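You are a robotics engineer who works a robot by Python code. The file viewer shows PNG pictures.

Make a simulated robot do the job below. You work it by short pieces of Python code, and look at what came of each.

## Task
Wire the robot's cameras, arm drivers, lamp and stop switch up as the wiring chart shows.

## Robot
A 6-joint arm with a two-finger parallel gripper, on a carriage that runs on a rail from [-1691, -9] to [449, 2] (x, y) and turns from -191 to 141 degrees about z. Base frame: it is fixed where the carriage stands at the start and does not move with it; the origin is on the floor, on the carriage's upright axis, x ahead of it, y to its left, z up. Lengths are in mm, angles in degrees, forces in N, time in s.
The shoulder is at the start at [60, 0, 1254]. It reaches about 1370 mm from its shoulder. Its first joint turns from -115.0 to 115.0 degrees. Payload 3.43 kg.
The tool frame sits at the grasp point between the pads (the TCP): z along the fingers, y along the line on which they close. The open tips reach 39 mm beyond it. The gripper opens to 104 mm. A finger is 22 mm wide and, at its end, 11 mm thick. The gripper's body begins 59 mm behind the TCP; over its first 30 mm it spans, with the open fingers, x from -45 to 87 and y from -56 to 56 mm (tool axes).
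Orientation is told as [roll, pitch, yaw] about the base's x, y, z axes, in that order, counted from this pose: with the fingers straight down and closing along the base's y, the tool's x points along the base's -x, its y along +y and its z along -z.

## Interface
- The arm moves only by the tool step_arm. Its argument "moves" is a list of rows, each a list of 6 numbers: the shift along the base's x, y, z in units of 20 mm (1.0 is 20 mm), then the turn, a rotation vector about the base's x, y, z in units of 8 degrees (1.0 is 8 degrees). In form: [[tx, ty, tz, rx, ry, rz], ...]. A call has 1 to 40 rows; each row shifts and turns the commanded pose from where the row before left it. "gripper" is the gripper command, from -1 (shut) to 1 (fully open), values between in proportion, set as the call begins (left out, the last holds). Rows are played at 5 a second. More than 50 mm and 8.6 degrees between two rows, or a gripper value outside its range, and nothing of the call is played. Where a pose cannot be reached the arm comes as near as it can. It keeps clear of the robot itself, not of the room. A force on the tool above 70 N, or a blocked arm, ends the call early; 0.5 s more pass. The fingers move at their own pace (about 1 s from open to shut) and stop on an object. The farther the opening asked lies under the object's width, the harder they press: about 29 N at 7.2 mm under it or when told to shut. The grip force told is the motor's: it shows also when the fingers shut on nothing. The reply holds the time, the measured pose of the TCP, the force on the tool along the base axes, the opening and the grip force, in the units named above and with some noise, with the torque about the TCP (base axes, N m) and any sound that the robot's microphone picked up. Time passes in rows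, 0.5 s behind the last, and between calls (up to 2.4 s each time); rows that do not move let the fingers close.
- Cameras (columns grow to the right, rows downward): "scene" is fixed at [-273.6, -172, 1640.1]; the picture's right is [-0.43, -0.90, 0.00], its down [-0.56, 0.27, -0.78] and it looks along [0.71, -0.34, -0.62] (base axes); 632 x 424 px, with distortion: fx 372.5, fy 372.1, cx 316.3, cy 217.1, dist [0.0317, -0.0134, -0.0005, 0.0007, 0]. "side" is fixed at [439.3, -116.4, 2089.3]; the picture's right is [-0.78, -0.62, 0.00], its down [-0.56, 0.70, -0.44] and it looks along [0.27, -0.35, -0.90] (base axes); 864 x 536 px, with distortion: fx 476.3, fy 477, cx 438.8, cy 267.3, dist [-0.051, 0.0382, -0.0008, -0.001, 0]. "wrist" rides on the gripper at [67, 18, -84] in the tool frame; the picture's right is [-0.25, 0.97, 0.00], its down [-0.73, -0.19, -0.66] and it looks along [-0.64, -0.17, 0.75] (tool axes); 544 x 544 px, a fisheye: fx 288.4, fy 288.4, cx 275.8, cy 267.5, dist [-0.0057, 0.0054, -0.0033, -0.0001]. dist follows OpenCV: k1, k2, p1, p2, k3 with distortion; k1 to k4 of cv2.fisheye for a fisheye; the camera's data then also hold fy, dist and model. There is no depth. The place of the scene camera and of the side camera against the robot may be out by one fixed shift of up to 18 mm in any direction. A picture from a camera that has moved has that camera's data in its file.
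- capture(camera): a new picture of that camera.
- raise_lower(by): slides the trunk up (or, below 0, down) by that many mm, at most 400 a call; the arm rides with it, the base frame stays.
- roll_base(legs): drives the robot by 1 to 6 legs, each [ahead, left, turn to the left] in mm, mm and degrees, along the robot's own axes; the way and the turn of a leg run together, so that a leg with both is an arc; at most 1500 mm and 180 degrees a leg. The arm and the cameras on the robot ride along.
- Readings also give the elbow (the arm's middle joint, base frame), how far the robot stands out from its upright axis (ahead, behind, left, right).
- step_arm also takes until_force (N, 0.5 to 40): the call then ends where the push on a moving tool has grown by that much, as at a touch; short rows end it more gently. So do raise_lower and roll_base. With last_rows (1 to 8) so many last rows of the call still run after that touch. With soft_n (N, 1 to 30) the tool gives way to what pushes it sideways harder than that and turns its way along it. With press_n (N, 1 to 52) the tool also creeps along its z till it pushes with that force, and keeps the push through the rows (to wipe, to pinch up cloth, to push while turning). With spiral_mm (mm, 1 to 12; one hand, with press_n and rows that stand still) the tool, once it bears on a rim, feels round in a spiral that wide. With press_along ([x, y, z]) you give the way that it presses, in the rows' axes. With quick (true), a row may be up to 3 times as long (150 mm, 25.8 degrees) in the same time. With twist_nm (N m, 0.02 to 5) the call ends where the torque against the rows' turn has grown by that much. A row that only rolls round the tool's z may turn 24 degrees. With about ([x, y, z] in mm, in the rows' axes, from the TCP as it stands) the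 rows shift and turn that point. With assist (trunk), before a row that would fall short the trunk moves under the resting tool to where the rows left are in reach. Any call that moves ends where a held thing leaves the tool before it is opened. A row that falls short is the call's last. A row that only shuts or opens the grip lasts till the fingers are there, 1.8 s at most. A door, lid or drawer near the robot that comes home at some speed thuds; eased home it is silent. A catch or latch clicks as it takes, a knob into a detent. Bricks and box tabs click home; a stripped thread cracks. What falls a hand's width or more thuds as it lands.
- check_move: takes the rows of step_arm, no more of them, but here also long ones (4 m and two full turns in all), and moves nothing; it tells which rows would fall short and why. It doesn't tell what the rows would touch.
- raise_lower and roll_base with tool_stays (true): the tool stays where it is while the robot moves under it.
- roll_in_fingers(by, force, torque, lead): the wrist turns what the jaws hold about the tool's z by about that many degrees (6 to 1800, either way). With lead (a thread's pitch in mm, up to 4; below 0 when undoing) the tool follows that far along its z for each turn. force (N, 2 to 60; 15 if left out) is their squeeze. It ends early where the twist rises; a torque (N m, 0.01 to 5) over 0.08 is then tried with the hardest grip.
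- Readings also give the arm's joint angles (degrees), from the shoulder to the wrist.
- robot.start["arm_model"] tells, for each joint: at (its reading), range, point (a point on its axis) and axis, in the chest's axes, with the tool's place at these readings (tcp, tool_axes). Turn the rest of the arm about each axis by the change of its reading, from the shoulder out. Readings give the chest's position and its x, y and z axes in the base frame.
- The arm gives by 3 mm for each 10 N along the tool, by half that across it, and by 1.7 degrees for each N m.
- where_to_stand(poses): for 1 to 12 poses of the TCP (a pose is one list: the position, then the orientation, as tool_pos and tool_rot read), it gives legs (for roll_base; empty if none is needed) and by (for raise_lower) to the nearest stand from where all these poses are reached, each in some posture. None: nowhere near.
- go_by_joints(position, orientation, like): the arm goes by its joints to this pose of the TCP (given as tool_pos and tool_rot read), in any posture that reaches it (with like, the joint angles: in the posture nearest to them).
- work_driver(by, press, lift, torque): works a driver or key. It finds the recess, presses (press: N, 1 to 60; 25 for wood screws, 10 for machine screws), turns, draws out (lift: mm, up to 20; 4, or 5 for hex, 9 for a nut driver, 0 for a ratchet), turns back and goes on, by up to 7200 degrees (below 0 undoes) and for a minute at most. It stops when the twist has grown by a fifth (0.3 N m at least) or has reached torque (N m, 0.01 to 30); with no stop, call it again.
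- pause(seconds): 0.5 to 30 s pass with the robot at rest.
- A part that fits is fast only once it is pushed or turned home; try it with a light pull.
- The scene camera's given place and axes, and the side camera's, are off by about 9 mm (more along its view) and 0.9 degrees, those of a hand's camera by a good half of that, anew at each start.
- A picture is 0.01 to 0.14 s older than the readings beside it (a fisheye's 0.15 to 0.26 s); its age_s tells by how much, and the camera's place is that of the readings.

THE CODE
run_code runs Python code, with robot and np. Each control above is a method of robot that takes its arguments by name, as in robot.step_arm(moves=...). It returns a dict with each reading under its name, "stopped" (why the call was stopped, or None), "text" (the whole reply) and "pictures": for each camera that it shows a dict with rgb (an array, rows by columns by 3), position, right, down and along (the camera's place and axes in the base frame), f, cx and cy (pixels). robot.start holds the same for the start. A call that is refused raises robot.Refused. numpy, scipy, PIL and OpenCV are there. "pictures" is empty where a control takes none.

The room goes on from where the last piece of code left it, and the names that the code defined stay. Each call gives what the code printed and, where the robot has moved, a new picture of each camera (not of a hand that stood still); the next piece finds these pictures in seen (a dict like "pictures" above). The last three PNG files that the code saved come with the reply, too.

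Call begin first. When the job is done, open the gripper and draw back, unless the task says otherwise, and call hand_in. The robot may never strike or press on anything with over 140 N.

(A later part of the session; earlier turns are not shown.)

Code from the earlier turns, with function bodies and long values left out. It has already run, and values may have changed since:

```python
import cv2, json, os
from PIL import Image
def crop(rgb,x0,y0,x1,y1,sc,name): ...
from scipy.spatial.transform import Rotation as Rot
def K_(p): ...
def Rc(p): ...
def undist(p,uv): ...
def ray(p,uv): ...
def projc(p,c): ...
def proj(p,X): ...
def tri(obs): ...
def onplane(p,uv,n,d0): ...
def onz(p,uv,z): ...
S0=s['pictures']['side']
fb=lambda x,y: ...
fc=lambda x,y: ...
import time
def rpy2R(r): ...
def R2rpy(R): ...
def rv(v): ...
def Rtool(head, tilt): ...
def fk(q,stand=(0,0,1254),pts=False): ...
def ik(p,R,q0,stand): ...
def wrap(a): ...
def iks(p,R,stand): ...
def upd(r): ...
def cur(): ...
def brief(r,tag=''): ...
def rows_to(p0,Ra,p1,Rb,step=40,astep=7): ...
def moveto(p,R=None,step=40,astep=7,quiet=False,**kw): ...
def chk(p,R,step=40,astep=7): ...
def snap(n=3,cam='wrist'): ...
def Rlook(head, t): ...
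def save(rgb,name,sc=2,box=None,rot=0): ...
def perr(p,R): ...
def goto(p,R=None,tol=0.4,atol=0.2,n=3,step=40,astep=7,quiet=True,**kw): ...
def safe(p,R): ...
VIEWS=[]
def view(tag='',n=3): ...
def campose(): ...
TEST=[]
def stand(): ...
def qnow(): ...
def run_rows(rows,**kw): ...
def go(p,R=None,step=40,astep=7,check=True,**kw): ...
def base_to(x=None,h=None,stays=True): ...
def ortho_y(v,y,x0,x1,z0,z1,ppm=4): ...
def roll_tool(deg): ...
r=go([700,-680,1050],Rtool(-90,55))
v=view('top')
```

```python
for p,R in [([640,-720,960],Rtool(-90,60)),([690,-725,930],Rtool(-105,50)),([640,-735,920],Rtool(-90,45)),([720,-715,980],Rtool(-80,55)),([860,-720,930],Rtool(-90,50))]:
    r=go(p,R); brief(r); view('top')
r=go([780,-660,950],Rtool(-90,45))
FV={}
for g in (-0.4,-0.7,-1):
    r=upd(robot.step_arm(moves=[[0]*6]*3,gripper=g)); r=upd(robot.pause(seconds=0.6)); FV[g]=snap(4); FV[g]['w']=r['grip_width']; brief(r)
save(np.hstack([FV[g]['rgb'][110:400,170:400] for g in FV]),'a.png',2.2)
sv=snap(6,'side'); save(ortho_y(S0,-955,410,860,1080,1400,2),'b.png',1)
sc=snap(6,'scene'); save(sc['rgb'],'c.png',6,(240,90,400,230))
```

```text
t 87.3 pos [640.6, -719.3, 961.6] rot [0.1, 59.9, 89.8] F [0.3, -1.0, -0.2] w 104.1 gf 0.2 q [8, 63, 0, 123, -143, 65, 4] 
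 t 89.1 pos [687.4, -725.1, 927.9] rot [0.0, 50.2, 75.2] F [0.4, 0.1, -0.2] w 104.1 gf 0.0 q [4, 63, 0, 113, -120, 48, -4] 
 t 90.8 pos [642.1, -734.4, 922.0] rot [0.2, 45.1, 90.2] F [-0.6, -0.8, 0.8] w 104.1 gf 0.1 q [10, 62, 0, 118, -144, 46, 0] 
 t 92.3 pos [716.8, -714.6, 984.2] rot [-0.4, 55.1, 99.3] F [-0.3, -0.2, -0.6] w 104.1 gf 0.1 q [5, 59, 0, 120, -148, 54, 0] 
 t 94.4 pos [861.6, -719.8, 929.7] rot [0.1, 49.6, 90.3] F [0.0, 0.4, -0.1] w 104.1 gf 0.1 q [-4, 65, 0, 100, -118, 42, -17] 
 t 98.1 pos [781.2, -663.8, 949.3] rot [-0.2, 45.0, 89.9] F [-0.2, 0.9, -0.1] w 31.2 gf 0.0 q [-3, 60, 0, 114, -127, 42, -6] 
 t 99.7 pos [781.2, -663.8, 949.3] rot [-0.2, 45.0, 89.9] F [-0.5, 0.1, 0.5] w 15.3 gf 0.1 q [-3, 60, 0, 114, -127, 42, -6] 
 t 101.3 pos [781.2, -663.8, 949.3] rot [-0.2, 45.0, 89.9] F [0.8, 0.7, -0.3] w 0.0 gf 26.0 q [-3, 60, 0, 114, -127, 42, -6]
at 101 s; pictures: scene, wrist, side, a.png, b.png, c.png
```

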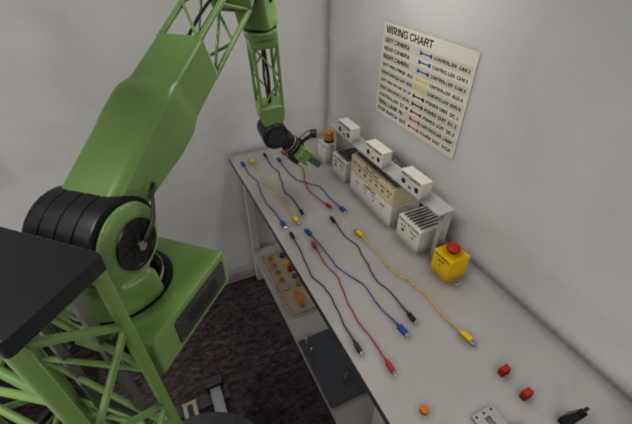

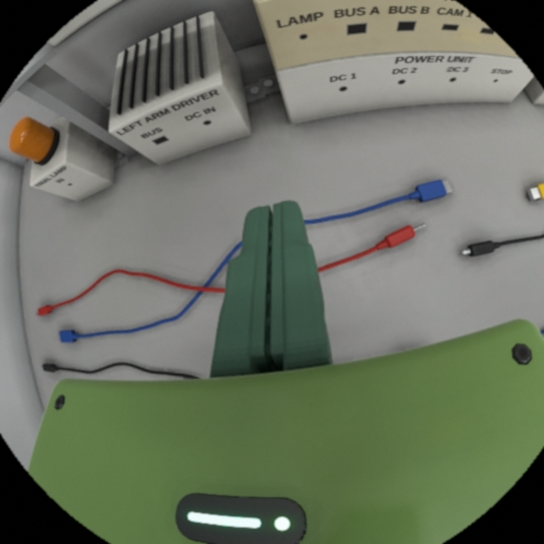

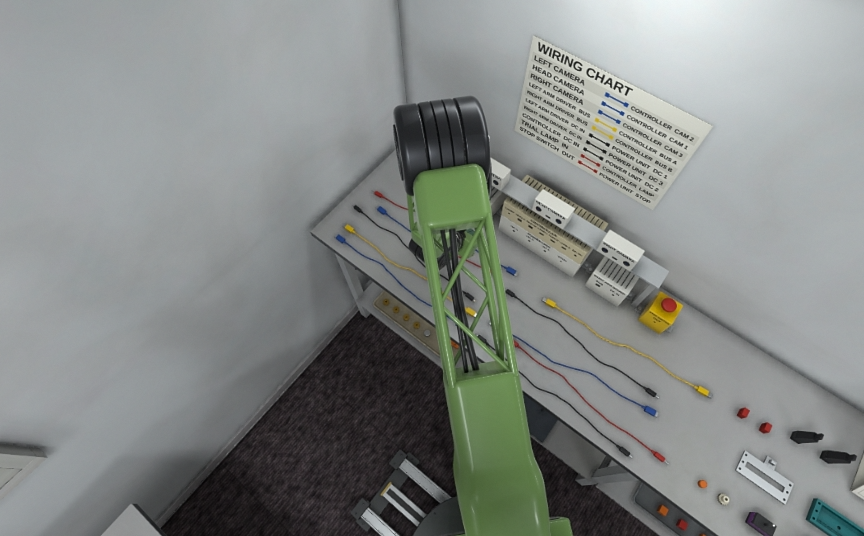

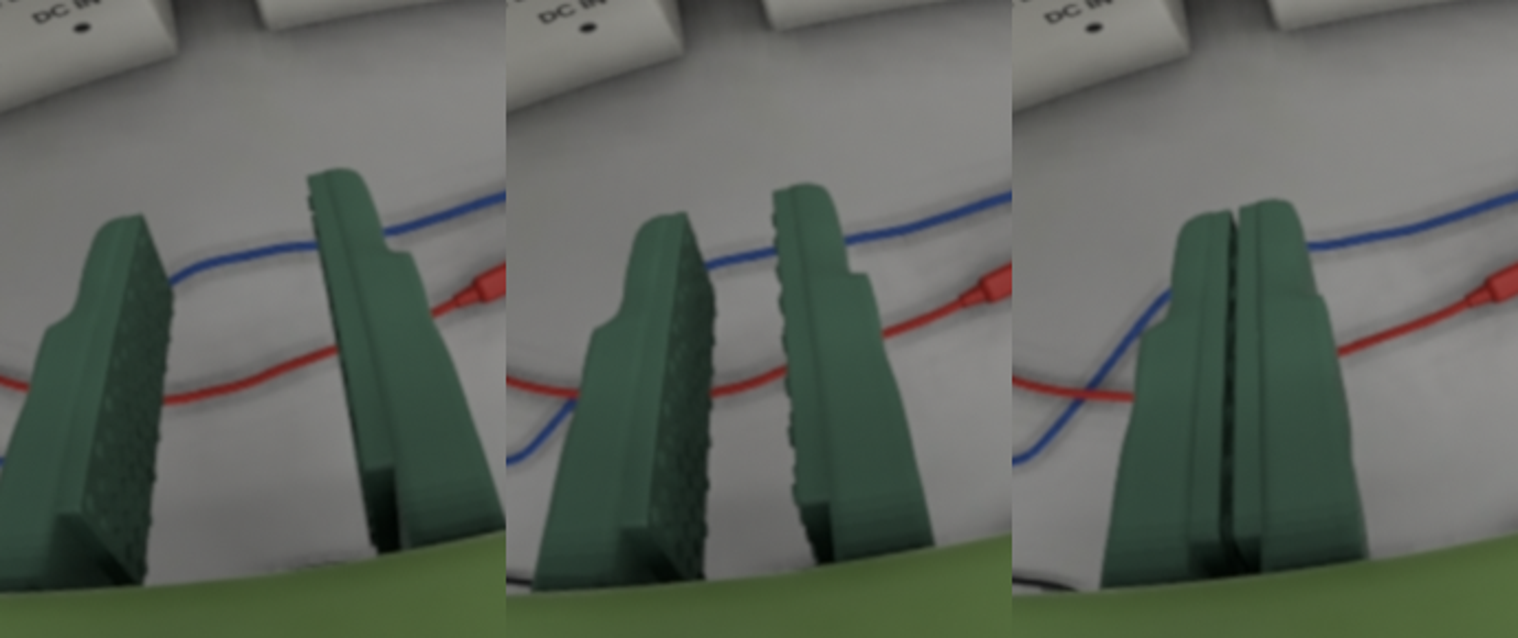

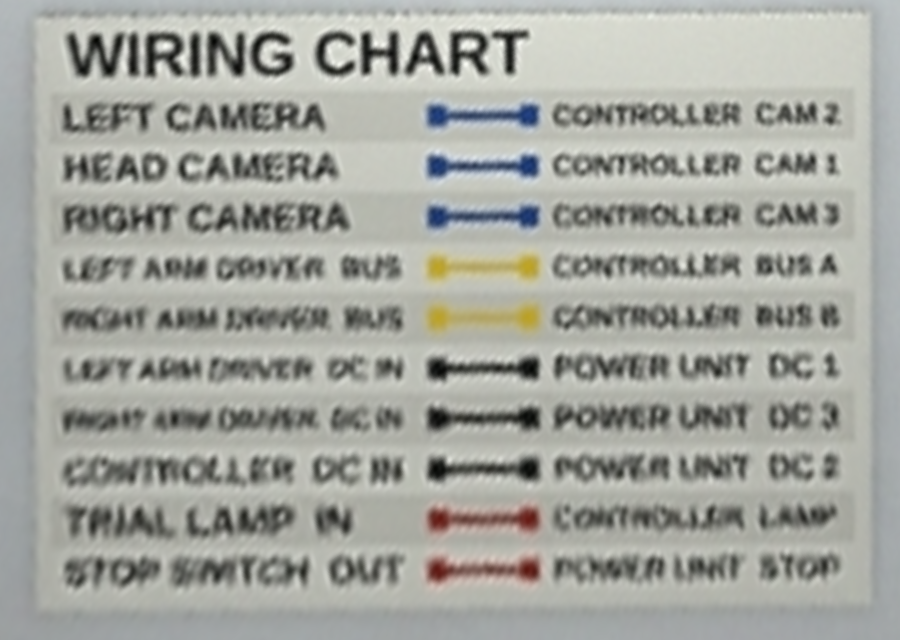

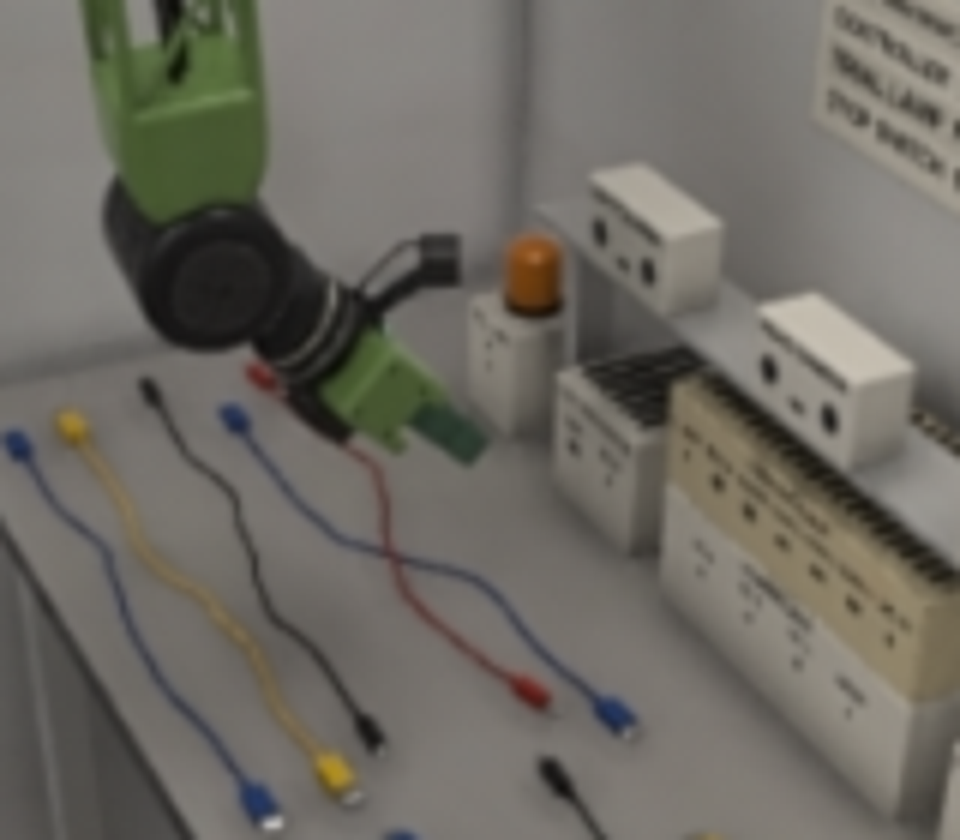

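```python
def gripmask(v):
    im=np.asarray(v['rgb'],np.float32); im=cv2.GaussianBlur(im,(0,0),1.0)
    g=(im[...,1]>im[...,0]*1.12+1)&(im[...,1]>im[...,2]*1.04)
    g=cv2.morphologyEx(g.astype(np.uint8),cv2.MORPH_OPEN,np.ones((3,3),np.uint8))
    yy,xx=np.mgrid[:544,:544]
    bad=g.astype(bool)|(yy>385-np.clip(xx-200,0,999)*0.2)|(np.hypot(xx-275.8,yy-267.5)>305)|(xx<3)|(xx>540)|(yy<3)
    return cv2.dilate(bad.astype(np.uint8),np.ones((7,7),np.uint8))==0
for v in VIEWS: v['ok']=gripmask(v)
def grid_y(y,x0,x1,z0,z1,ppm):
    xs=x1-(np.arange(int(round((x1-x0)*ppm)))+.5)/ppm; zs=z1-(np.arange(int(round((z1-z0)*ppm)))+.5)/ppm
    X,Z=np.meshgrid(xs,zs); return np.stack([X,np.full(X.shape,float(y)),Z],-1)
def sample(v,P,key='rgb'):
    u=proj(v,P.reshape(-1,3)).reshape(P.shape[:2]+(2,)).astype(np.float32)
    return cv2.remap(np.asarray(v[key],np.float32),u[...,0],u[...,1],cv2.INTER_CUBIC if key!='ok' else cv2.INTER_LINEAR)
def mosaic(vs,y,x0,x1,z0,z1,ppm,pw=12):
    P=grid_y(y,x0,x1,z0,z1,ppm); acc=0;W=1e-30
    for v in vs:
        d=P-v['position']; r=np.linalg.norm(d,axis=-1); w=((np.abs(d[...,1])/r)*(150/r))**pw*(sample(v,P,'ok')>0.99)
        acc=acc+sample(v,P)*w[...,None]; W=W+w
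    return acc/W[...,None]
VV=[v for v in VIEWS if v['tag']!='chart']
m=mosaic(VV,-816,200,1070,815,1080,1.8,30); save(m*1.4,'a.png',1); print(len(VV))
```

```text
24
at 101 s; pictures: a.png
```

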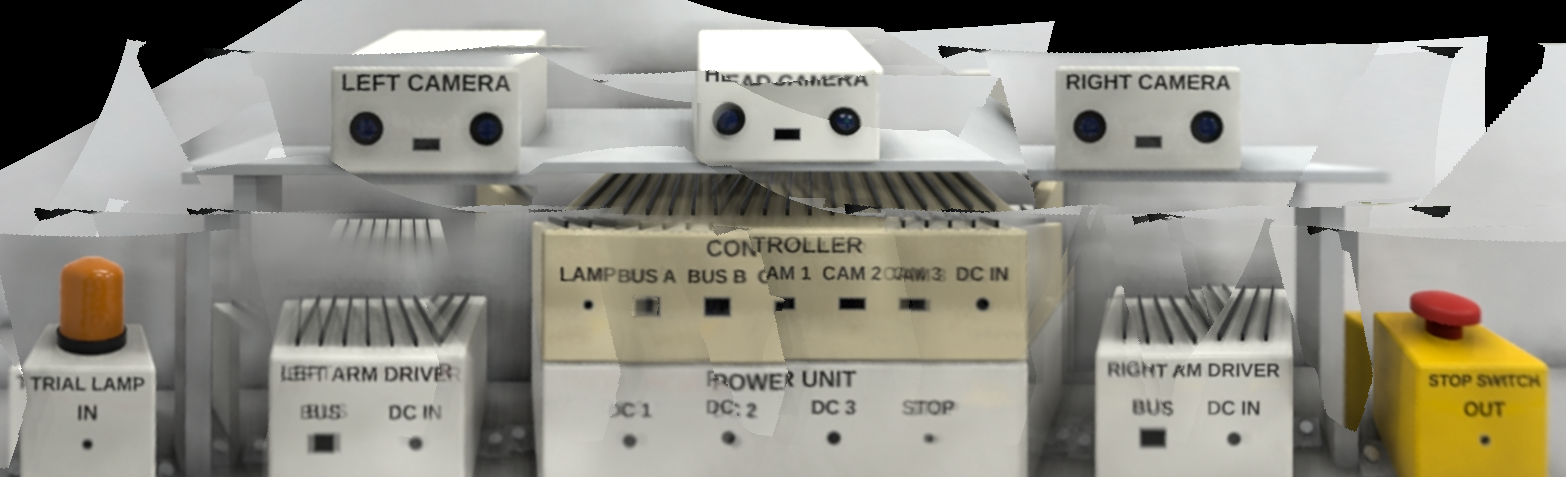

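```python
from scipy.optimize import least_squares
mp=lambda x,y:np.array([1070-x/1.8,-816,1080-y/1.8])
SOCK0={'LAMP_IN':mp(87,443),'LD_BUS':mp(323,443),'LD_DC':mp(415,443),'DC1':mp(629,440),'DC2':mp(728,438),'DC3':mp(833,438),'PU_STOP':mp(930,438),'RD_BUS':mp(1153,438),'RD_DC':mp(1234,439),'SW_OUT':mp(1484,440),
'C_LAMP':mp(588,304),'BUS_A':mp(650,306),'BUS_B':mp(717,306),'CAM1':mp(783,304),'CAM2':mp(852,304),'CAM3':mp(914,304),'C_DC':mp(983,304),'LCAM':mp(426,144),'HCAM':mp(787,134),'RCAM':mp(1148,142)}
def gray(v):
    if 'g' not in v:
        im=np.asarray(v['rgb'],np.float32); v['g']=0.5*im[...,0]+0.5*im[...,1]
    return v['g']
def blob(v,X,half=11,ppm=4):
    gray(v); P=grid_y(X[1],X[0]-half,X[0]+half,X[2]-half*.8,X[2]+half*.8,ppm)
    u=proj(v,X)
    if not(5<u[0]<539 and 5<u[1]<539): return None
    if sample(v,P,'ok').min()<0.99: return None
    g=sample(v,P,'g'); bg=np.percentile(g,75); lo=cv2.GaussianBlur(g,(0,0),2).min()
    if lo>0.75*bg: return None
    n,lab,st,cen=cv2.connectedComponentsWithStats((g<(bg+lo)/2).astype(np.uint8))
    c=[i for i in range(1,n) if st[i,0]>0 and st[i,1]>0 and st[i,0]+st[i,2]<g.shape[1] and st[i,1]+st[i,3]<g.shape[0] and st[i,4]>3*ppm*ppm]
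    if not c: return None
    i=min(c,key=lambda i:np.hypot(cen[i,0]-g.shape[1]/2,cen[i,1]-g.shape[0]/2))
    m=cv2.dilate((lab==i).astype(np.uint8),np.ones((7,7),np.uint8))>0
    w=np.clip((bg-g)/(bg-lo)-0.25,0,0.5)*m
    C=(P*w[...,None]).sum((0,1))/w.sum()
    return proj(v,C),C,st[i,2]/ppm,st[i,3]/ppm
def quality(v,X):
    d=X-v['position']; r=np.linalg.norm(d); return abs(d[1])/r*150/r
for k,X in SOCK0.items():
    ob=[]
    for v in VV:
        if quality(v,X)>0.4:
            b=blob(v,X,13)
            if b: ob.append((v,b[0]))
    if len(ob)>=2:
        Y,e=tri(ob); print(k,len(ob),Y,np.round(e,1))
    else: print(k,len(ob))
```

```text
LAMP_IN 1
LD_BUS 2 [ 889.22 -797.32  847.55] [0.1 0.1]
LD_DC 1
DC1 3 [ 717.53 -804.83  843.83] [1.8 2.1 0.6]
DC2 6 [ 662.61 -804.59  843.91] [1.4 0.7 2.1 1.3 1.6 1.5]
DC3 5 [ 607.57 -805.35  843.04] [1.1 0.7 2.  1.8 1.6]
PU_STOP 5 [ 552.89 -804.82  843.62] [1.2 1.4 1.9 1.5 1.1]
RD_BUS 1
RD_DC 4 [ 382.06 -805.29  845.37] [1.8 1.5 0.6 0.7]
SW_OUT 1
C_LAMP 5 [ 744.54 -809.37  913.06] [3.8 0.6 3.3 4.8 4.9]
BUS_A 7 [ 708.04 -812.18  911.96] [3.1 3.2 3.7 3.7 3.5 3.4 0.4]
BUS_B 9 [ 671.15 -813.84  910.24] [2.1 0.9 1.1 3.2 3.4 3.6 5.2 2.7 1.9]
CAM1 8 [ 633.62 -811.94  911.61] [1.6 1.3 2.8 4.9 3.4 4.3 6.1 2.2]
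CAM2 6 [ 595.17 -814.87  910.07] [0.9 1.8 3.5 2.6 2.6 1.7]
CAM3 3 [ 560.71 -807.36  912.78] [1.5 3.  1.2]
C_DC 5 [ 523.63 -807.85  912.75] [1.7 0.6 2.5 1.1 0.4]
LCAM 1
HCAM 4 [ 632.3  -813.33 1003.56] [3.1 3.1 1.6 5.5]
RCAM 1
at 101 s; pictures: none, as the robot has not moved
```

```python
HE=np.zeros(6)
def corr(v,he=None,dp=np.zeros(6)):
    he=HE if he is None else he
    if 'pos0' not in v: v['pos0']=np.array(v['position'],float); v['R0']=Rot.from_matrix(Rc(v)).as_matrix()
    R=rv(dp[3:])@v['R0']@rv(he[3:]); p=v['pos0']+v['R0']@he[:3]+dp[:3]
    return p,R
def setpose(v,p,R):
    v['position']=p; v['right'],v['down'],v['along']=R.T
from scipy.sparse import lil_matrix
def bundle(vs,PT,OBS,sp=0.7,sr=0.09,spx=0.3):
    global HE
    keys=[k for k in PT if sum(1 for o in OBS if o[1]==k)>=1]; ki={k:i for i,k in enumerate(keys)}; nv=len(vs)
    vi=np.array([o[0] for o in OBS]); pi=np.array([ki[o[1]] for o in OBS]); U=np.array([o[2] for o in OBS]); X0=np.array([PT[k] for k in keys])
    def unpack(x): return x[:6],x[6:6+6*nv].reshape(nv,6),x[6+6*nv:].reshape(-1,3)
    def f(x):
        he,dp,X=unpack(x); ps=[corr(v,he,dp[i]) for i,v in enumerate(vs)]
        Pp=np.array([a for a,b in ps]);RR=np.array([b for a,b in ps])
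        c=np.einsum('ni,nij->nj',X[pi]-Pp[vi],RR[vi]); e=(projc(vs[0],c)-U)/spx
        n=np.linalg.norm(e,axis=1,keepdims=True); e=e*np.sqrt(np.log1p((n/2)**2)*4)/np.maximum(n,1e-9)
        return np.r_[e.ravel(),(dp/np.r_[[sp]*3,[sr]*3]).ravel(),he/np.r_[[6]*3,[1]*3],((X-X0)/15).ravel()]
    x0=np.r_[HE,np.ravel([v.get('dp',np.zeros(6)) for v in vs]),X0.ravel()]
    S=lil_matrix((len(f(x0)),len(x0)),dtype=int)
    for n in range(len(OBS)):
        S[2*n:2*n+2,:6]=1;S[2*n:2*n+2,6+6*vi[n]:12+6*vi[n]]=1;S[2*n:2*n+2,6+6*nv+3*pi[n]:9+6*nv+3*pi[n]]=1
    o=2*len(OBS)
    for j in range(6*nv): S[o+j,6+j]=1
    o+=6*nv
    for j in range(6): S[o+j,j]=1
    o+=6
    for j in range(X0.size): S[o+j,6+6*nv+j]=1
    from scipy.optimize._numdiff import approx_derivative,group_columns
    S=S.tocsr(); gr=group_columns(S)
    res=least_squares(f,x0,jac=lambda x:approx_derivative(f,x,method='2-point',abs_step=1e-5,sparsity=(S,gr)).toarray(),max_nfev=60,x_scale='jac')
    he,dp,X=unpack(res.x); HE=he.copy()
    for i,v in enumerate(vs): v['dp']=dp[i].copy(); setpose(v,*corr(v,he,dp[i]))
    for k in keys: PT[k]=X[ki[k]].copy()
    e=np.array([np.linalg.norm(proj(vs[o[0]],PT[o[1]])-o[2]) for o in OBS])
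    cov=np.linalg.inv(res.jac.T@res.jac)
    print('HE',HE,'sd',np.sqrt(np.diag(cov)[:6]),'n',len(e),'med px',np.median(e).round(3),'p90',np.percentile(e,90).round(3),'dp sd',dp.std(0))
    return e
PT={k:X+np.array([0,10,5]) for k,X in SOCK0.items()}
for it in range(3):
    OBS=[]
    for k in SOCK0:
        for i,v in enumerate(VV):
            if quality(v,PT[k])>0.3:
                b=blob(v,PT[k],13 if it==0 else 11)
                if b: OBS.append((i,k,b[0]))
    e=bundle(VV,PT,OBS,spx=[1.5,0.5,0.3][it])
for k in SOCK0: print(k,PT[k],sum(1 for o in OBS if o[1]==k))
```

```text
HE [-1.14  2.39  0.73 -0.21  0.31 -0.22] sd [0.69 1.18 1.32 0.27 0.18 0.11] n 117 med px 0.273 p90 0.574 dp sd [0.29 0.18 0.24 0.02 0.01 0.02]
HE [-0.78  2.25  0.63 -0.3   0.22 -0.25] sd [0.31 0.72 1.05 0.09 0.07 0.06] n 143 med px 0.084 p90 0.197 dp sd [0.45 0.34 0.41 0.02 0.03 0.02]
HE [-0.73  2.19  0.66 -0.31  0.2  -0.26] sd [0.25 0.67 1.01 0.07 0.05 0.05] n 143 med px 0.06 p90 0.127 dp sd [0.49 0.39 0.46 0.03 0.04 0.03]
LAMP_IN [1019.44 -805.08  845.1 ] 2
LD_BUS [ 888.41 -805.52  845.48] 5
LD_DC [ 839.39 -805.69  845.7 ] 7
DC1 [ 716.5  -806.41  845.93] 10
DC2 [ 661.57 -806.84  845.88] 9
DC3 [ 606.58 -807.25  845.84] 12
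PU_STOP [ 551.52 -807.6   845.82] 8
RD_BUS [ 428.53 -808.4   845.88] 3
RD_DC [ 379.81 -808.18  846.32] 6
SW_OUT [ 247.98 -810.21  845.26] 4
C_LAMP [ 744.61 -806.23  915.78] 11
BUS_A [ 707.78 -806.51  915.85] 9
BUS_B [ 671.   -806.73  915.92] 12
CAM1 [ 634.18 -806.93  915.9 ] 10
CAM2 [ 597.3  -807.23  915.86] 9
CAM3 [ 560.38 -807.46  915.89] 8
C_DC [ 523.47 -807.75  915.95] 8
LCAM [ 834.09 -805.71 1005.39] 3
HCAM [ 634.2  -806.88 1005.88] 5
RCAM [ 433.92 -808.35 1005.8 ] 2
at 101 s; pictures: none, as the robot has not moved
```

```python
good=['LD_BUS','LD_DC','DC1','DC2','DC3','PU_STOP','RD_BUS','RD_DC','C_LAMP','BUS_A','BUS_B','CAM1','CAM2','CAM3','C_DC','HCAM']
A=np.array([PT[k] for k in good]); sl,y0=np.polyfit(A[:,0],A[:,1],1); print(sl,y0,np.degrees(sl))
PLANE=[sl,y0]
def facey(x): return PLANE[0]*x+PLANE[1]
def grid_y(y,x0,x1,z0,z1,ppm):
    xs=x1-(np.arange(int(round((x1-x0)*ppm)))+.5)/ppm; zs=z1-(np.arange(int(round((z1-z0)*ppm)))+.5)/ppm
    X,Z=np.meshgrid(xs,zs); return np.stack([X,facey(X) if y is None else np.full(X.shape,float(y)),Z],-1)
# refit with sockets held to the plane (soft): re-detect on the plane
for k in SOCK0:
    ob=[o for o in OBS if o[1]==k]; Ps=[];W=[]
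    for o in ob:
        v=VV[o[0]]; Ps.append(onplane(v,o[2],[-sl,1,0],y0)); W.append(quality(v,PT[k])**4)
    X=np.average(Ps,0,W); best=max(ob,key=lambda o:quality(VV[o[0]],PT[k])); b=blob(VV[best[0]],X)
    print(k,X,np.std(Ps,0)[[0,2]],'size',b[2],b[3]); PT[k]=X
SOCK={k:PT[k].copy() for k in SOCK0}
MX0,MX1,MZ0,MZ1,MP=190,1070,790,1070,4
MAP=mosaic(VV,None,MX0,MX1,MZ0,MZ1,MP,10)
save(MAP*1.4,'a.png',0.45)
save(MAP[int((MZ1-970)*MP):int((MZ1-795)*MP),int((MX1-775)*MP):int((MX1-490)*MP)]*1.4,'b.png',1.2)
```

```text
0.005991110004841205 -810.7741166803087 0.34326531787600323
LAMP_IN [1019.37 -804.67  845.44] [0.16 0.07] size 4.75 4.5
LD_BUS [ 888.43 -805.45  845.54] [0.07 0.07] size 13.25 9.25
LD_DC [ 839.39 -805.75  845.67] [0.21 0.09] size 6.5 6.5
DC1 [ 716.49 -806.48  845.87] [0.07 0.02] size 6.75 6.75
DC2 [ 661.56 -806.81  845.89] [0.03 0.06] size 6.75 6.5
DC3 [ 606.59 -807.14  845.92] [0.06 0.08] size 7.0 6.5
PU_STOP [ 551.53 -807.47  845.91] [0.09 0.04] size 4.5 4.5
RD_BUS [ 428.58 -808.21  846.04] [0.06 0.07] size 13.25 9.25
RD_DC [ 379.74 -808.5   846.04] [0.13 0.09] size 6.75 6.75
SW_OUT [ 248.85 -809.28  846.03] [0.2  0.03] size 4.5 4.25
C_LAMP [ 744.61 -806.31  915.75] [0.07 0.08] size 4.5 4.5
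BUS_A [ 707.79 -806.53  915.85] [0.05 0.05] size 13.0 9.0
BUS_B [ 671.   -806.75  915.92] [0.04 0.04] size 13.0 9.0
CAM1 [ 634.16 -806.97  915.87] [0.06 0.04] size 13.5 5.75
CAM2 [ 597.33 -807.2   915.88] [0.06 0.03] size 13.5 6.0
CAM3 [ 560.41 -807.42  915.95] [0.06 0.05] size 13.5 5.75
C_DC [ 523.52 -807.64  916.02] [0.07 0.07] size 6.5 6.5
LCAM [ 834.14 -805.78 1005.47] [0.03 0.13] size 13.75 6.0
HCAM [ 634.2  -806.97 1005.85] [0.05 0.04] size 13.5 6.0
RCAM [ 433.94 -808.17 1005.82] [0.11 0.  ] size 14.0 6.0
at 101 s; pictures: a.png, b.png
```

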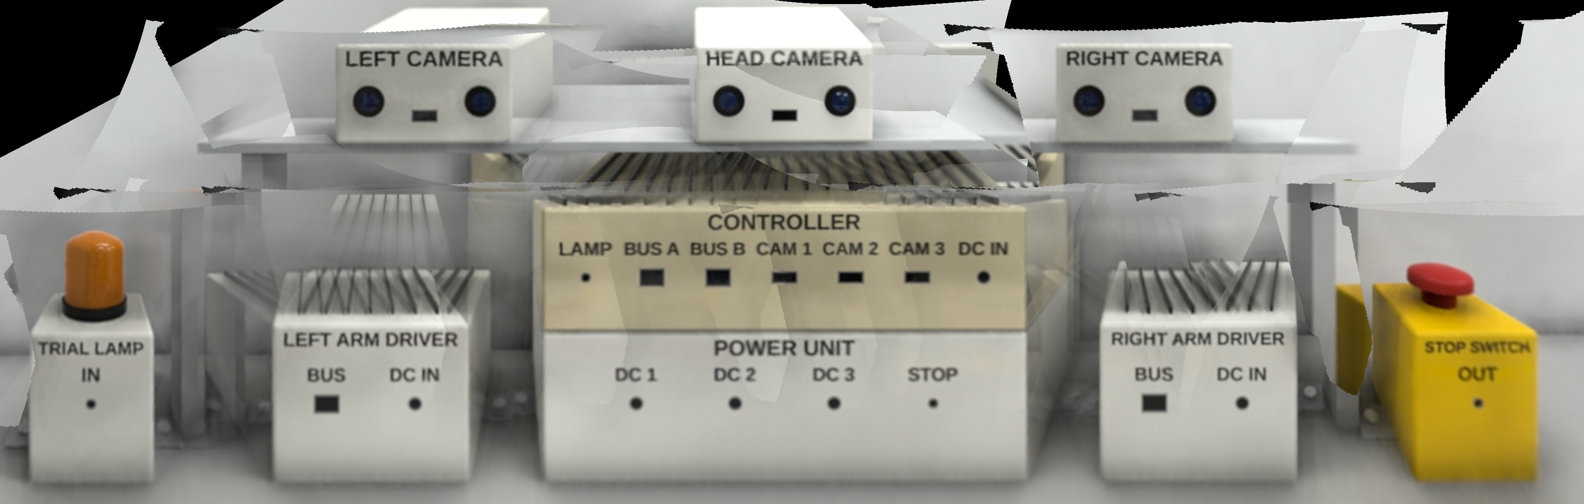

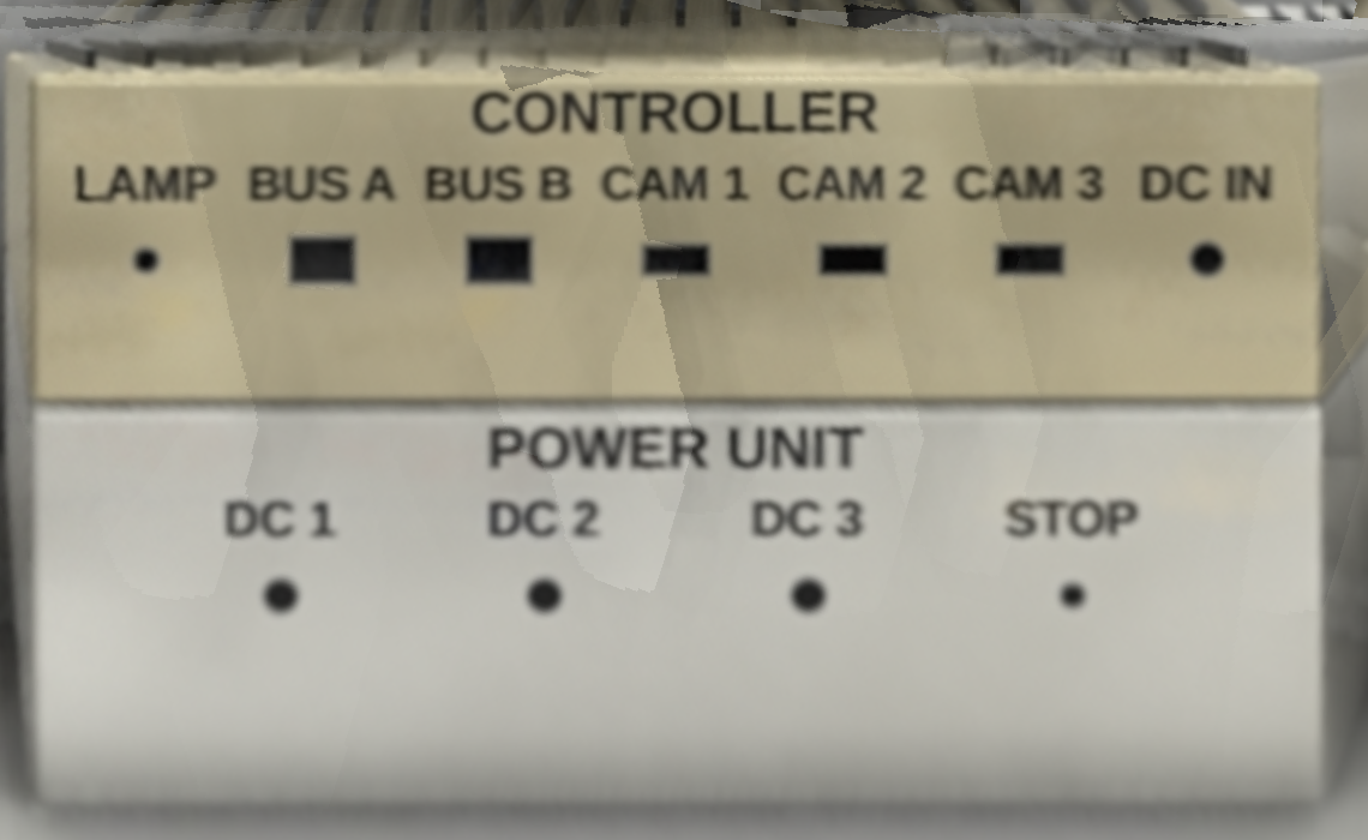

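```python
MG=(0.5*MAP[...,0]+0.5*MAP[...,1]).astype(np.float32)
MV=np.zeros(MG.shape,np.uint8)
def mrect(a,b,c,d,val=1): MV[int(b/0.45):int(d/0.45),int(a/0.45):int(c/0.45)]=val
for rc in [(34,338,150,465),(278,329,465,465),(549,211,1021,465),(1106,329,1293,465),(1421,338,1534,465),(341,48,507,78),(701,48,867,78),(1061,48,1228,78),(392,75,457,136),(752,75,817,136),(1112,75,1177,136)]: mrect(*rc)
YY,XX=np.mgrid[:544,:544]
RAYC=undist(VV[0],np.c_[XX.ravel(),YY.ravel()].astype(float))
MGb=cv2.GaussianBlur(MG,(0,0),0.7)
def render(v):
    d=RAYC@Rc(v).T; n=np.array([-PLANE[0],1,0]); t=(PLANE[1]-n@v['position'])/(d@n); P=v['position']+d*t[:,None]
    u=((MX1-P[:,0])*MP-.5).reshape(544,544).astype(np.float32); w=((MZ1-P[:,2])*MP-.5).reshape(544,544).astype(np.float32)
    bad=(t<0).reshape(544,544); u[bad]=-10
    im=cv2.remap(MGb,u,w,cv2.INTER_LINEAR); ok=cv2.remap(MV,u,w,cv2.INTER_NEAREST)
    q=(np.abs(d@n)*150/np.abs(t)).reshape(544,544)
    return cv2.GaussianBlur(im,(0,0),0.75),(ok>0)&(q>0.15),P.reshape(544,544,3)
def localize(v,verbose=False,sp=0.7,sr=0.1):
    if 'ok' not in v: v['ok']=gripmask(v)
    g=gray(v); dp=np.zeros(6); setpose(v,*corr(v)); H=6; v['nloc']=0
    for it,Sr in enumerate((7,3)):
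        im,ok,P=render(v)
        okk=cv2.erode((ok&v['ok']).astype(np.uint8),np.ones((2*H-1,2*H-1),np.uint8)); okk[:H+8]=0;okk[-H-8:]=0;okk[:,:H+8]=0;okk[:,-H-8:]=0
        if okk.sum()==0: return v
        c=cv2.goodFeaturesToTrack(im,150,0.02,6,mask=okk,blockSize=7)
        if c is None: return v
        Xs=[];Us=[]
        for x,y in c[:,0].astype(int):
            T=im[y-H:y+H+1,x-H:x+H+1]
            if T.std()<3: continue
            m=cv2.matchTemplate(g[y-H-Sr:y+H+Sr+1,x-H-Sr:x+H+Sr+1],T,cv2.TM_CCOEFF_NORMED)
            j,i=np.unravel_index(m.argmax(),m.shape)
            if m[j,i]<0.85 or not(0<i<2*Sr and 0<j<2*Sr): continue
            gx=(m[j,i+1]-m[j,i-1])/2;gy=(m[j+1,i]-m[j-1,i])/2
            Hs=np.array([[m[j,i+1]-2*m[j,i]+m[j,i-1],(m[j+1,i+1]-m[j+1,i-1]-m[j-1,i+1]+m[j-1,i-1])/4],[0,m[j+1,i]-2*m[j,i]+m[j-1,i]]]);Hs[1,0]=Hs[0,1]
            if np.linalg.eigvalsh(Hs).max()>-0.015: continue
            o=-np.linalg.solve(Hs,[gx,gy])
            if np.abs(o).max()>1: continue
            Xs.append(P[y,x]);Us.append([x+i-Sr+o[0],y+j-Sr+o[1]])
        if len(Xs)<4: return v
        Xs=np.array(Xs);Us=np.array(Us)
        def f(dp,s0):
            p,R=corr(v,None,dp); e=(projc(v,(Xs-p)@R)-Us)/s0
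            n=np.linalg.norm(e,axis=1,keepdims=True); e=e*np.sqrt(np.log1p((n/1.5)**2)*2.25)/np.maximum(n,1e-9)
            return np.r_[e.ravel(),dp/np.r_[[sp]*3,[sr]*3]]
        for s0 in (1.0,0.3): res=least_squares(f,dp,args=(s0,)); dp=res.x
        setpose(v,*corr(v,None,dp))
    e=np.linalg.norm(proj(v,Xs)-Us,axis=1); v['nloc']=int((e<0.5).sum()); v['dp']=dp; v['sd']=np.sqrt(np.diag(np.linalg.inv(res.jac.T@res.jac)))[:3]
    if verbose: print('loc n',len(e),v['nloc'],'med',np.median(e).round(2),'dp',dp,'sd',v['sd'])
    return v
t0=time.time()
b=None
for c,d in zip(TEST,[(2,0,0)]*3+[(0,0,0)]*2+[(0,2,0)]*2+[(0,0,2)]*2+[(0.4,0,0)]*3+[(-7.2,-4,-4)]):
    localize(c)
    if b is not None: print(d,c['position']-b,c['nloc'],c['sd'])
    b=c['position']
print(time.time()-t0)
for v in VV[-6:]:
    w={k:v[k] for k in v}; old=v['position'].copy(); localize(w,True); print(w['position']-old)
# camera in tool frame
Ct=np.array([v['tR'].T@(v['position']-v['tp']) for v in VV]); print(Ct.mean(0),Ct.std(0))
Cg=np.array([v['tR'].T@(v['pos0']-v['tp']) for v in VV]); print(Cg.mean(0),Cg.std(0))
RCT=Rot.from_matrix([v['tR'].T@Rc(v) for v in VV]).mean().as_matrix(); PCT=Ct.mean(0); print(RCT)
```

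```text
(2, 0, 0) [1.78 0.22 0.19] 114 [0.1  0.12 0.14]
(2, 0, 0) [ 2.3  0.3 -0.2] 111 [0.1  0.12 0.14]
(0, 0, 0) [0.9  0.4  0.07] 114 [0.1  0.12 0.14]
(0, 0, 0) [ 0.   -0.05  0.02] 111 [0.1  0.12 0.14]
(0, 2, 0) [-0.12  0.24 -0.07] 115 [0.1  0.12 0.14]
(0, 2, 0) [-0.41  2.81  0.19] 108 [0.11 0.13 0.14]
(0, 0, 2) [ 0.33 -0.31  0.8 ] 106 [0.1  0.12 0.14]
(0, 0, 2) [ 0.02 -0.03  2.05] 116 [0.1  0.11 0.14]
(0.4, 0, 0) [-0.02  0.15  1.09] 117 [0.1  0.11 0.14]
(0.4, 0, 0) [ 0.89 -0.39 -0.07] 116 [0.1  0.11 0.14]
(0.4, 0, 0) [ 0.01 -0.02 -0.01] 116 [0.1  0.11 0.14]
(-7.2, -4, -4) [-7.78 -4.48 -3.81] 118 [0.1  0.12 0.13]
3.4230751991271973
loc n 71 70 med 0.2 dp [ 0.56  0.22  0.57 -0.02 -0.02 -0.06] sd [0.19 0.18 0.13]
[0.28 0.28 0.05]
loc n 97 97 med 0.13 dp [ 0.36  0.73 -0.47  0.   -0.    0.03] sd [0.1  0.14 0.1 ]
[ 0.03  0.28 -0.08]
loc n 126 124 med 0.13 dp [ 0.32  0.83  0.1   0.01  0.04 -0.09] sd [0.08 0.09 0.07]
[ 0.25  0.24 -0.01]
loc n 130 123 med 0.13 dp [ 0.04 -0.17 -0.05  0.01  0.06 -0.08] sd [0.07 0.07 0.05]
[ 0.31  0.2  -0.02]
loc n 86 82 med 0.16 dp [-0.11  0.27  1.17 -0.04 -0.02 -0.09] sd [0.13 0.1  0.09]
[0.23 0.37 0.22]
loc n 38 36 med 0.17 dp [ 0.06  1.14  0.83  0.04 -0.05  0.02] sd [0.18 0.19 0.15]
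[-0.06  0.39  0.39]
[ 65.34  16.74 -83.83] [0.86 0.72 0.66]
[ 67.17  17.96 -82.89] [0.98 0.91 0.8 ]
[[-0.25 -0.73 -0.64]
 [ 0.97 -0.19 -0.16]
 [ 0.   -0.66  0.75]]
at 101 s; pictures: none, as the robot has not moved
```

```python
from PIL import ImageDraw
def tool2px(X): return projc(VV[0],(np.atleast_2d(X)-PCT)@RCT)
def overlay(rgb,box,sc,polys=[],pts=[],gain=1.0):
    im=Image.fromarray(np.clip(np.asarray(rgb)*gain,0,255).astype(np.uint8)).crop(box); im=im.resize((int(im.width*sc),int(im.height*sc)),Image.BICUBIC); d=ImageDraw.Draw(im)
    T=lambda u:((u[0]+.5-box[0])*sc,(u[1]+.5-box[1])*sc)
    for pl,col in polys: d.line([T(u) for u in pl],fill=col,width=1)
    for u,col in pts:
        x,y=T(u); d.line([(x-5,y),(x+5,y)],fill=col); d.line([(x,y-5),(x,y+5)],fill=col)
    return np.array(im)
def fingerpolys(w):
    out=[]
    for sg in (-1,1):
        y=sg*w/2; out.append((tool2px([[11,y,-10],[11,y,15],[11,y,39],[-11,y,39],[-11,y,15],[-11,y,-10]]),(255,0,0)))
        out.append((tool2px([[11,y,39],[11,y+sg*11,39]]),(255,255,0)))
    return out
ims=[overlay(FV[g]['rgb'],(200,170,370,320),4,fingerpolys(FV[g]['w']),gain=1.6) for g in (-0.4,-1)]
o=VV[0]['rgb']
ims2=[overlay(o,(100,170,270,320),4,fingerpolys(104.1),gain=1.6),overlay(o,(330,130,500,280),4,fingerpolys(104.1),gain=1.6)]
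Image.fromarray(np.vstack([np.hstack(ims),np.hstack(ims2)])).save('a.png')
```

```text
at 101 s; pictures: a.png
```

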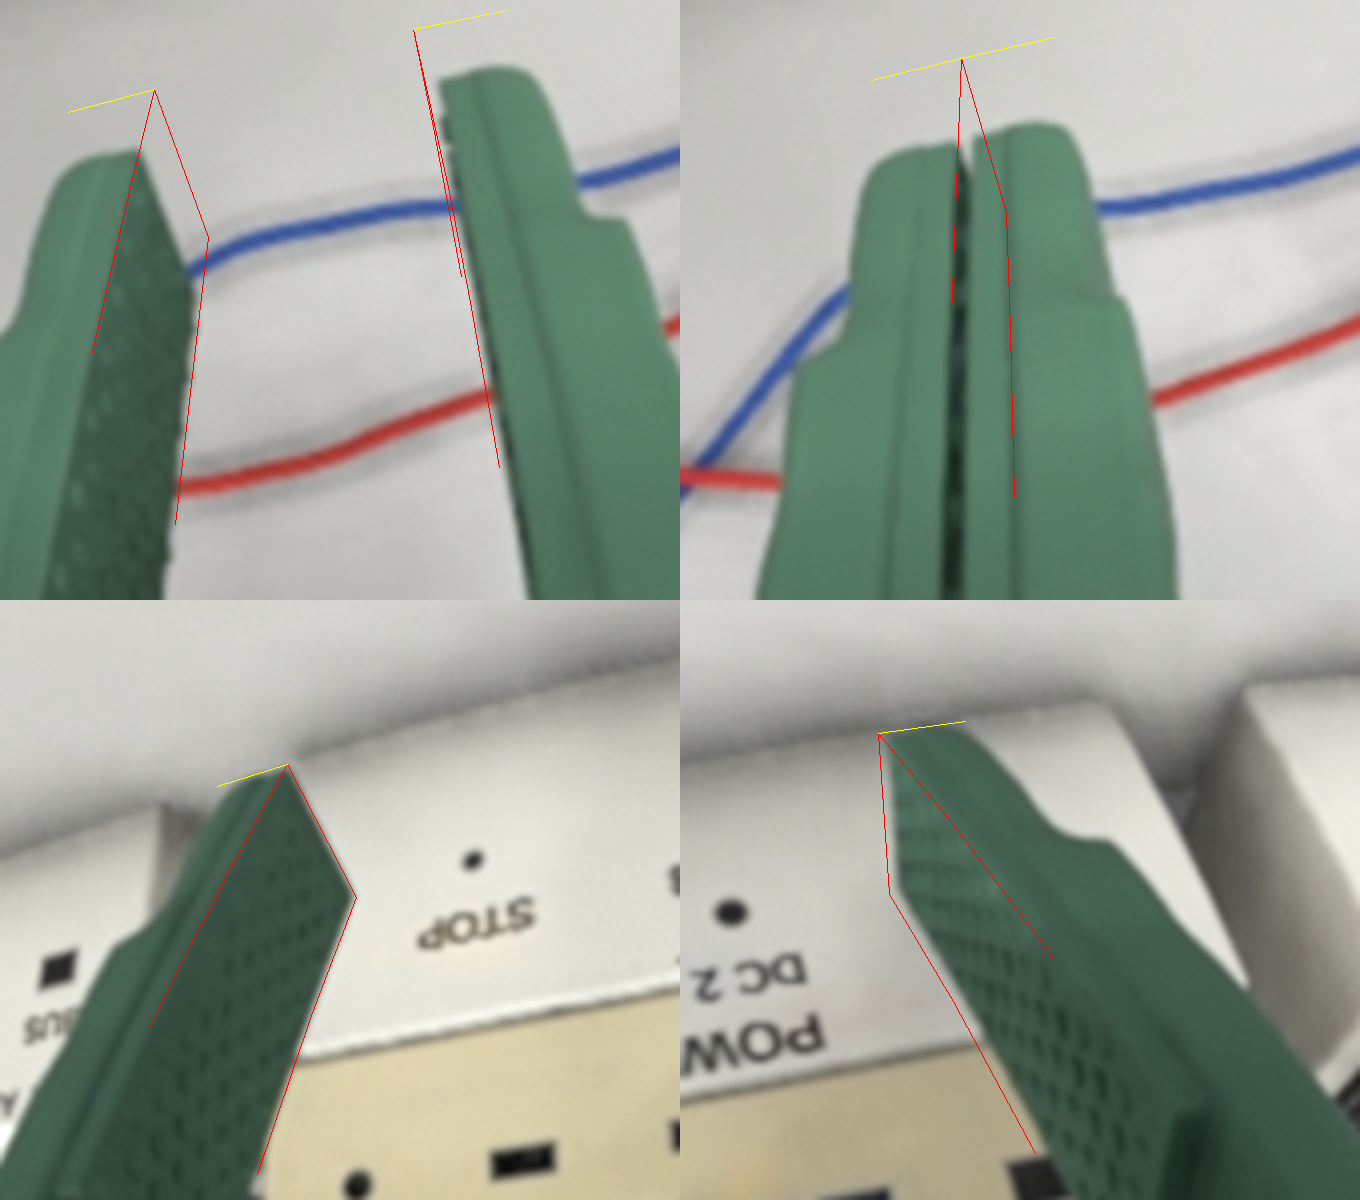

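```python
def px2tool(uv,axis,val):
    d=RCT@undist(VV[0],uv)[0]; t=(val-PCT[axis])/d[axis]; return PCT+d*t
def B(box,sc,x,y): return (box[0]+x/sc-.5,box[1]+y/sc-.5)
for nm,u in [('L31',B((200,170),4,138,150)),('R31',B((200,170),4,439,79)),('L0',B((200,170),4,957-680,146)),('R0',B((200,170),4,975-680,136)),('L104',B((100,170),4,286,768-600)),('R104',B((330,130),4,888-680,735-600))]:
    print(nm,px2tool(u,0,11))
for nm,u in [('L31',B((200,170),4,196,288)),('L104',B((100,170),4,353,898-600)),('R104',B((330,130),4,897-680,885-600))]:
    print(nm,'rear',px2tool(u,0,-11))
FW={}
for w in (10,14,18,22,26,34,45,70):
    r=upd(robot.step_arm(moves=[[0]*6]*2,gripper=w/52-1)); r=upd(robot.pause(seconds=0.6)); FW[w]=snap(4); FW[w]['w']=r['grip_width']; print(w,r['grip_width'])
ims=[]
for w in FW:
    y=FW[w]['w']/2
    pl=[(tool2px([[11,-y-4,z],[11,-y+2,z]]),(255,0,0)) for z in (15,20,25,30,35)]+[(tool2px([[11,y-2,z],[11,y+4,z]]),(255,0,0)) for z in (15,20,25,30,35)]
    ims.append(overlay(FW[w]['rgb'],(190,165,360,265),3,pl,gain=1.6))
Image.fromarray(np.vstack([np.hstack(ims[:3]),np.hstack(ims[3:6]),np.hstack(ims[6:]+[ims[0]*0])])).save('a.png')
```

```text
L31 [ 11.   -15.75  24.39]
R31 [11.   17.17 25.03]
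L0 [11.   -0.11 17.98]
R0 [11.    1.75 19.24]
L104 [ 11.   -51.95  38.04]
R104 [11.   52.94 38.24]
L31 rear [-11.   -16.43  28.4 ]
L104 rear [-11.   -52.52  38.96]
R104 rear [-11.    53.64  40.93]
10 10.0
14 13.9
18 18.1
22 22.2
26 26.2
34 33.9
45 44.9
70 70.1
at 112 s; pictures: scene, wrist, side, a.png
```

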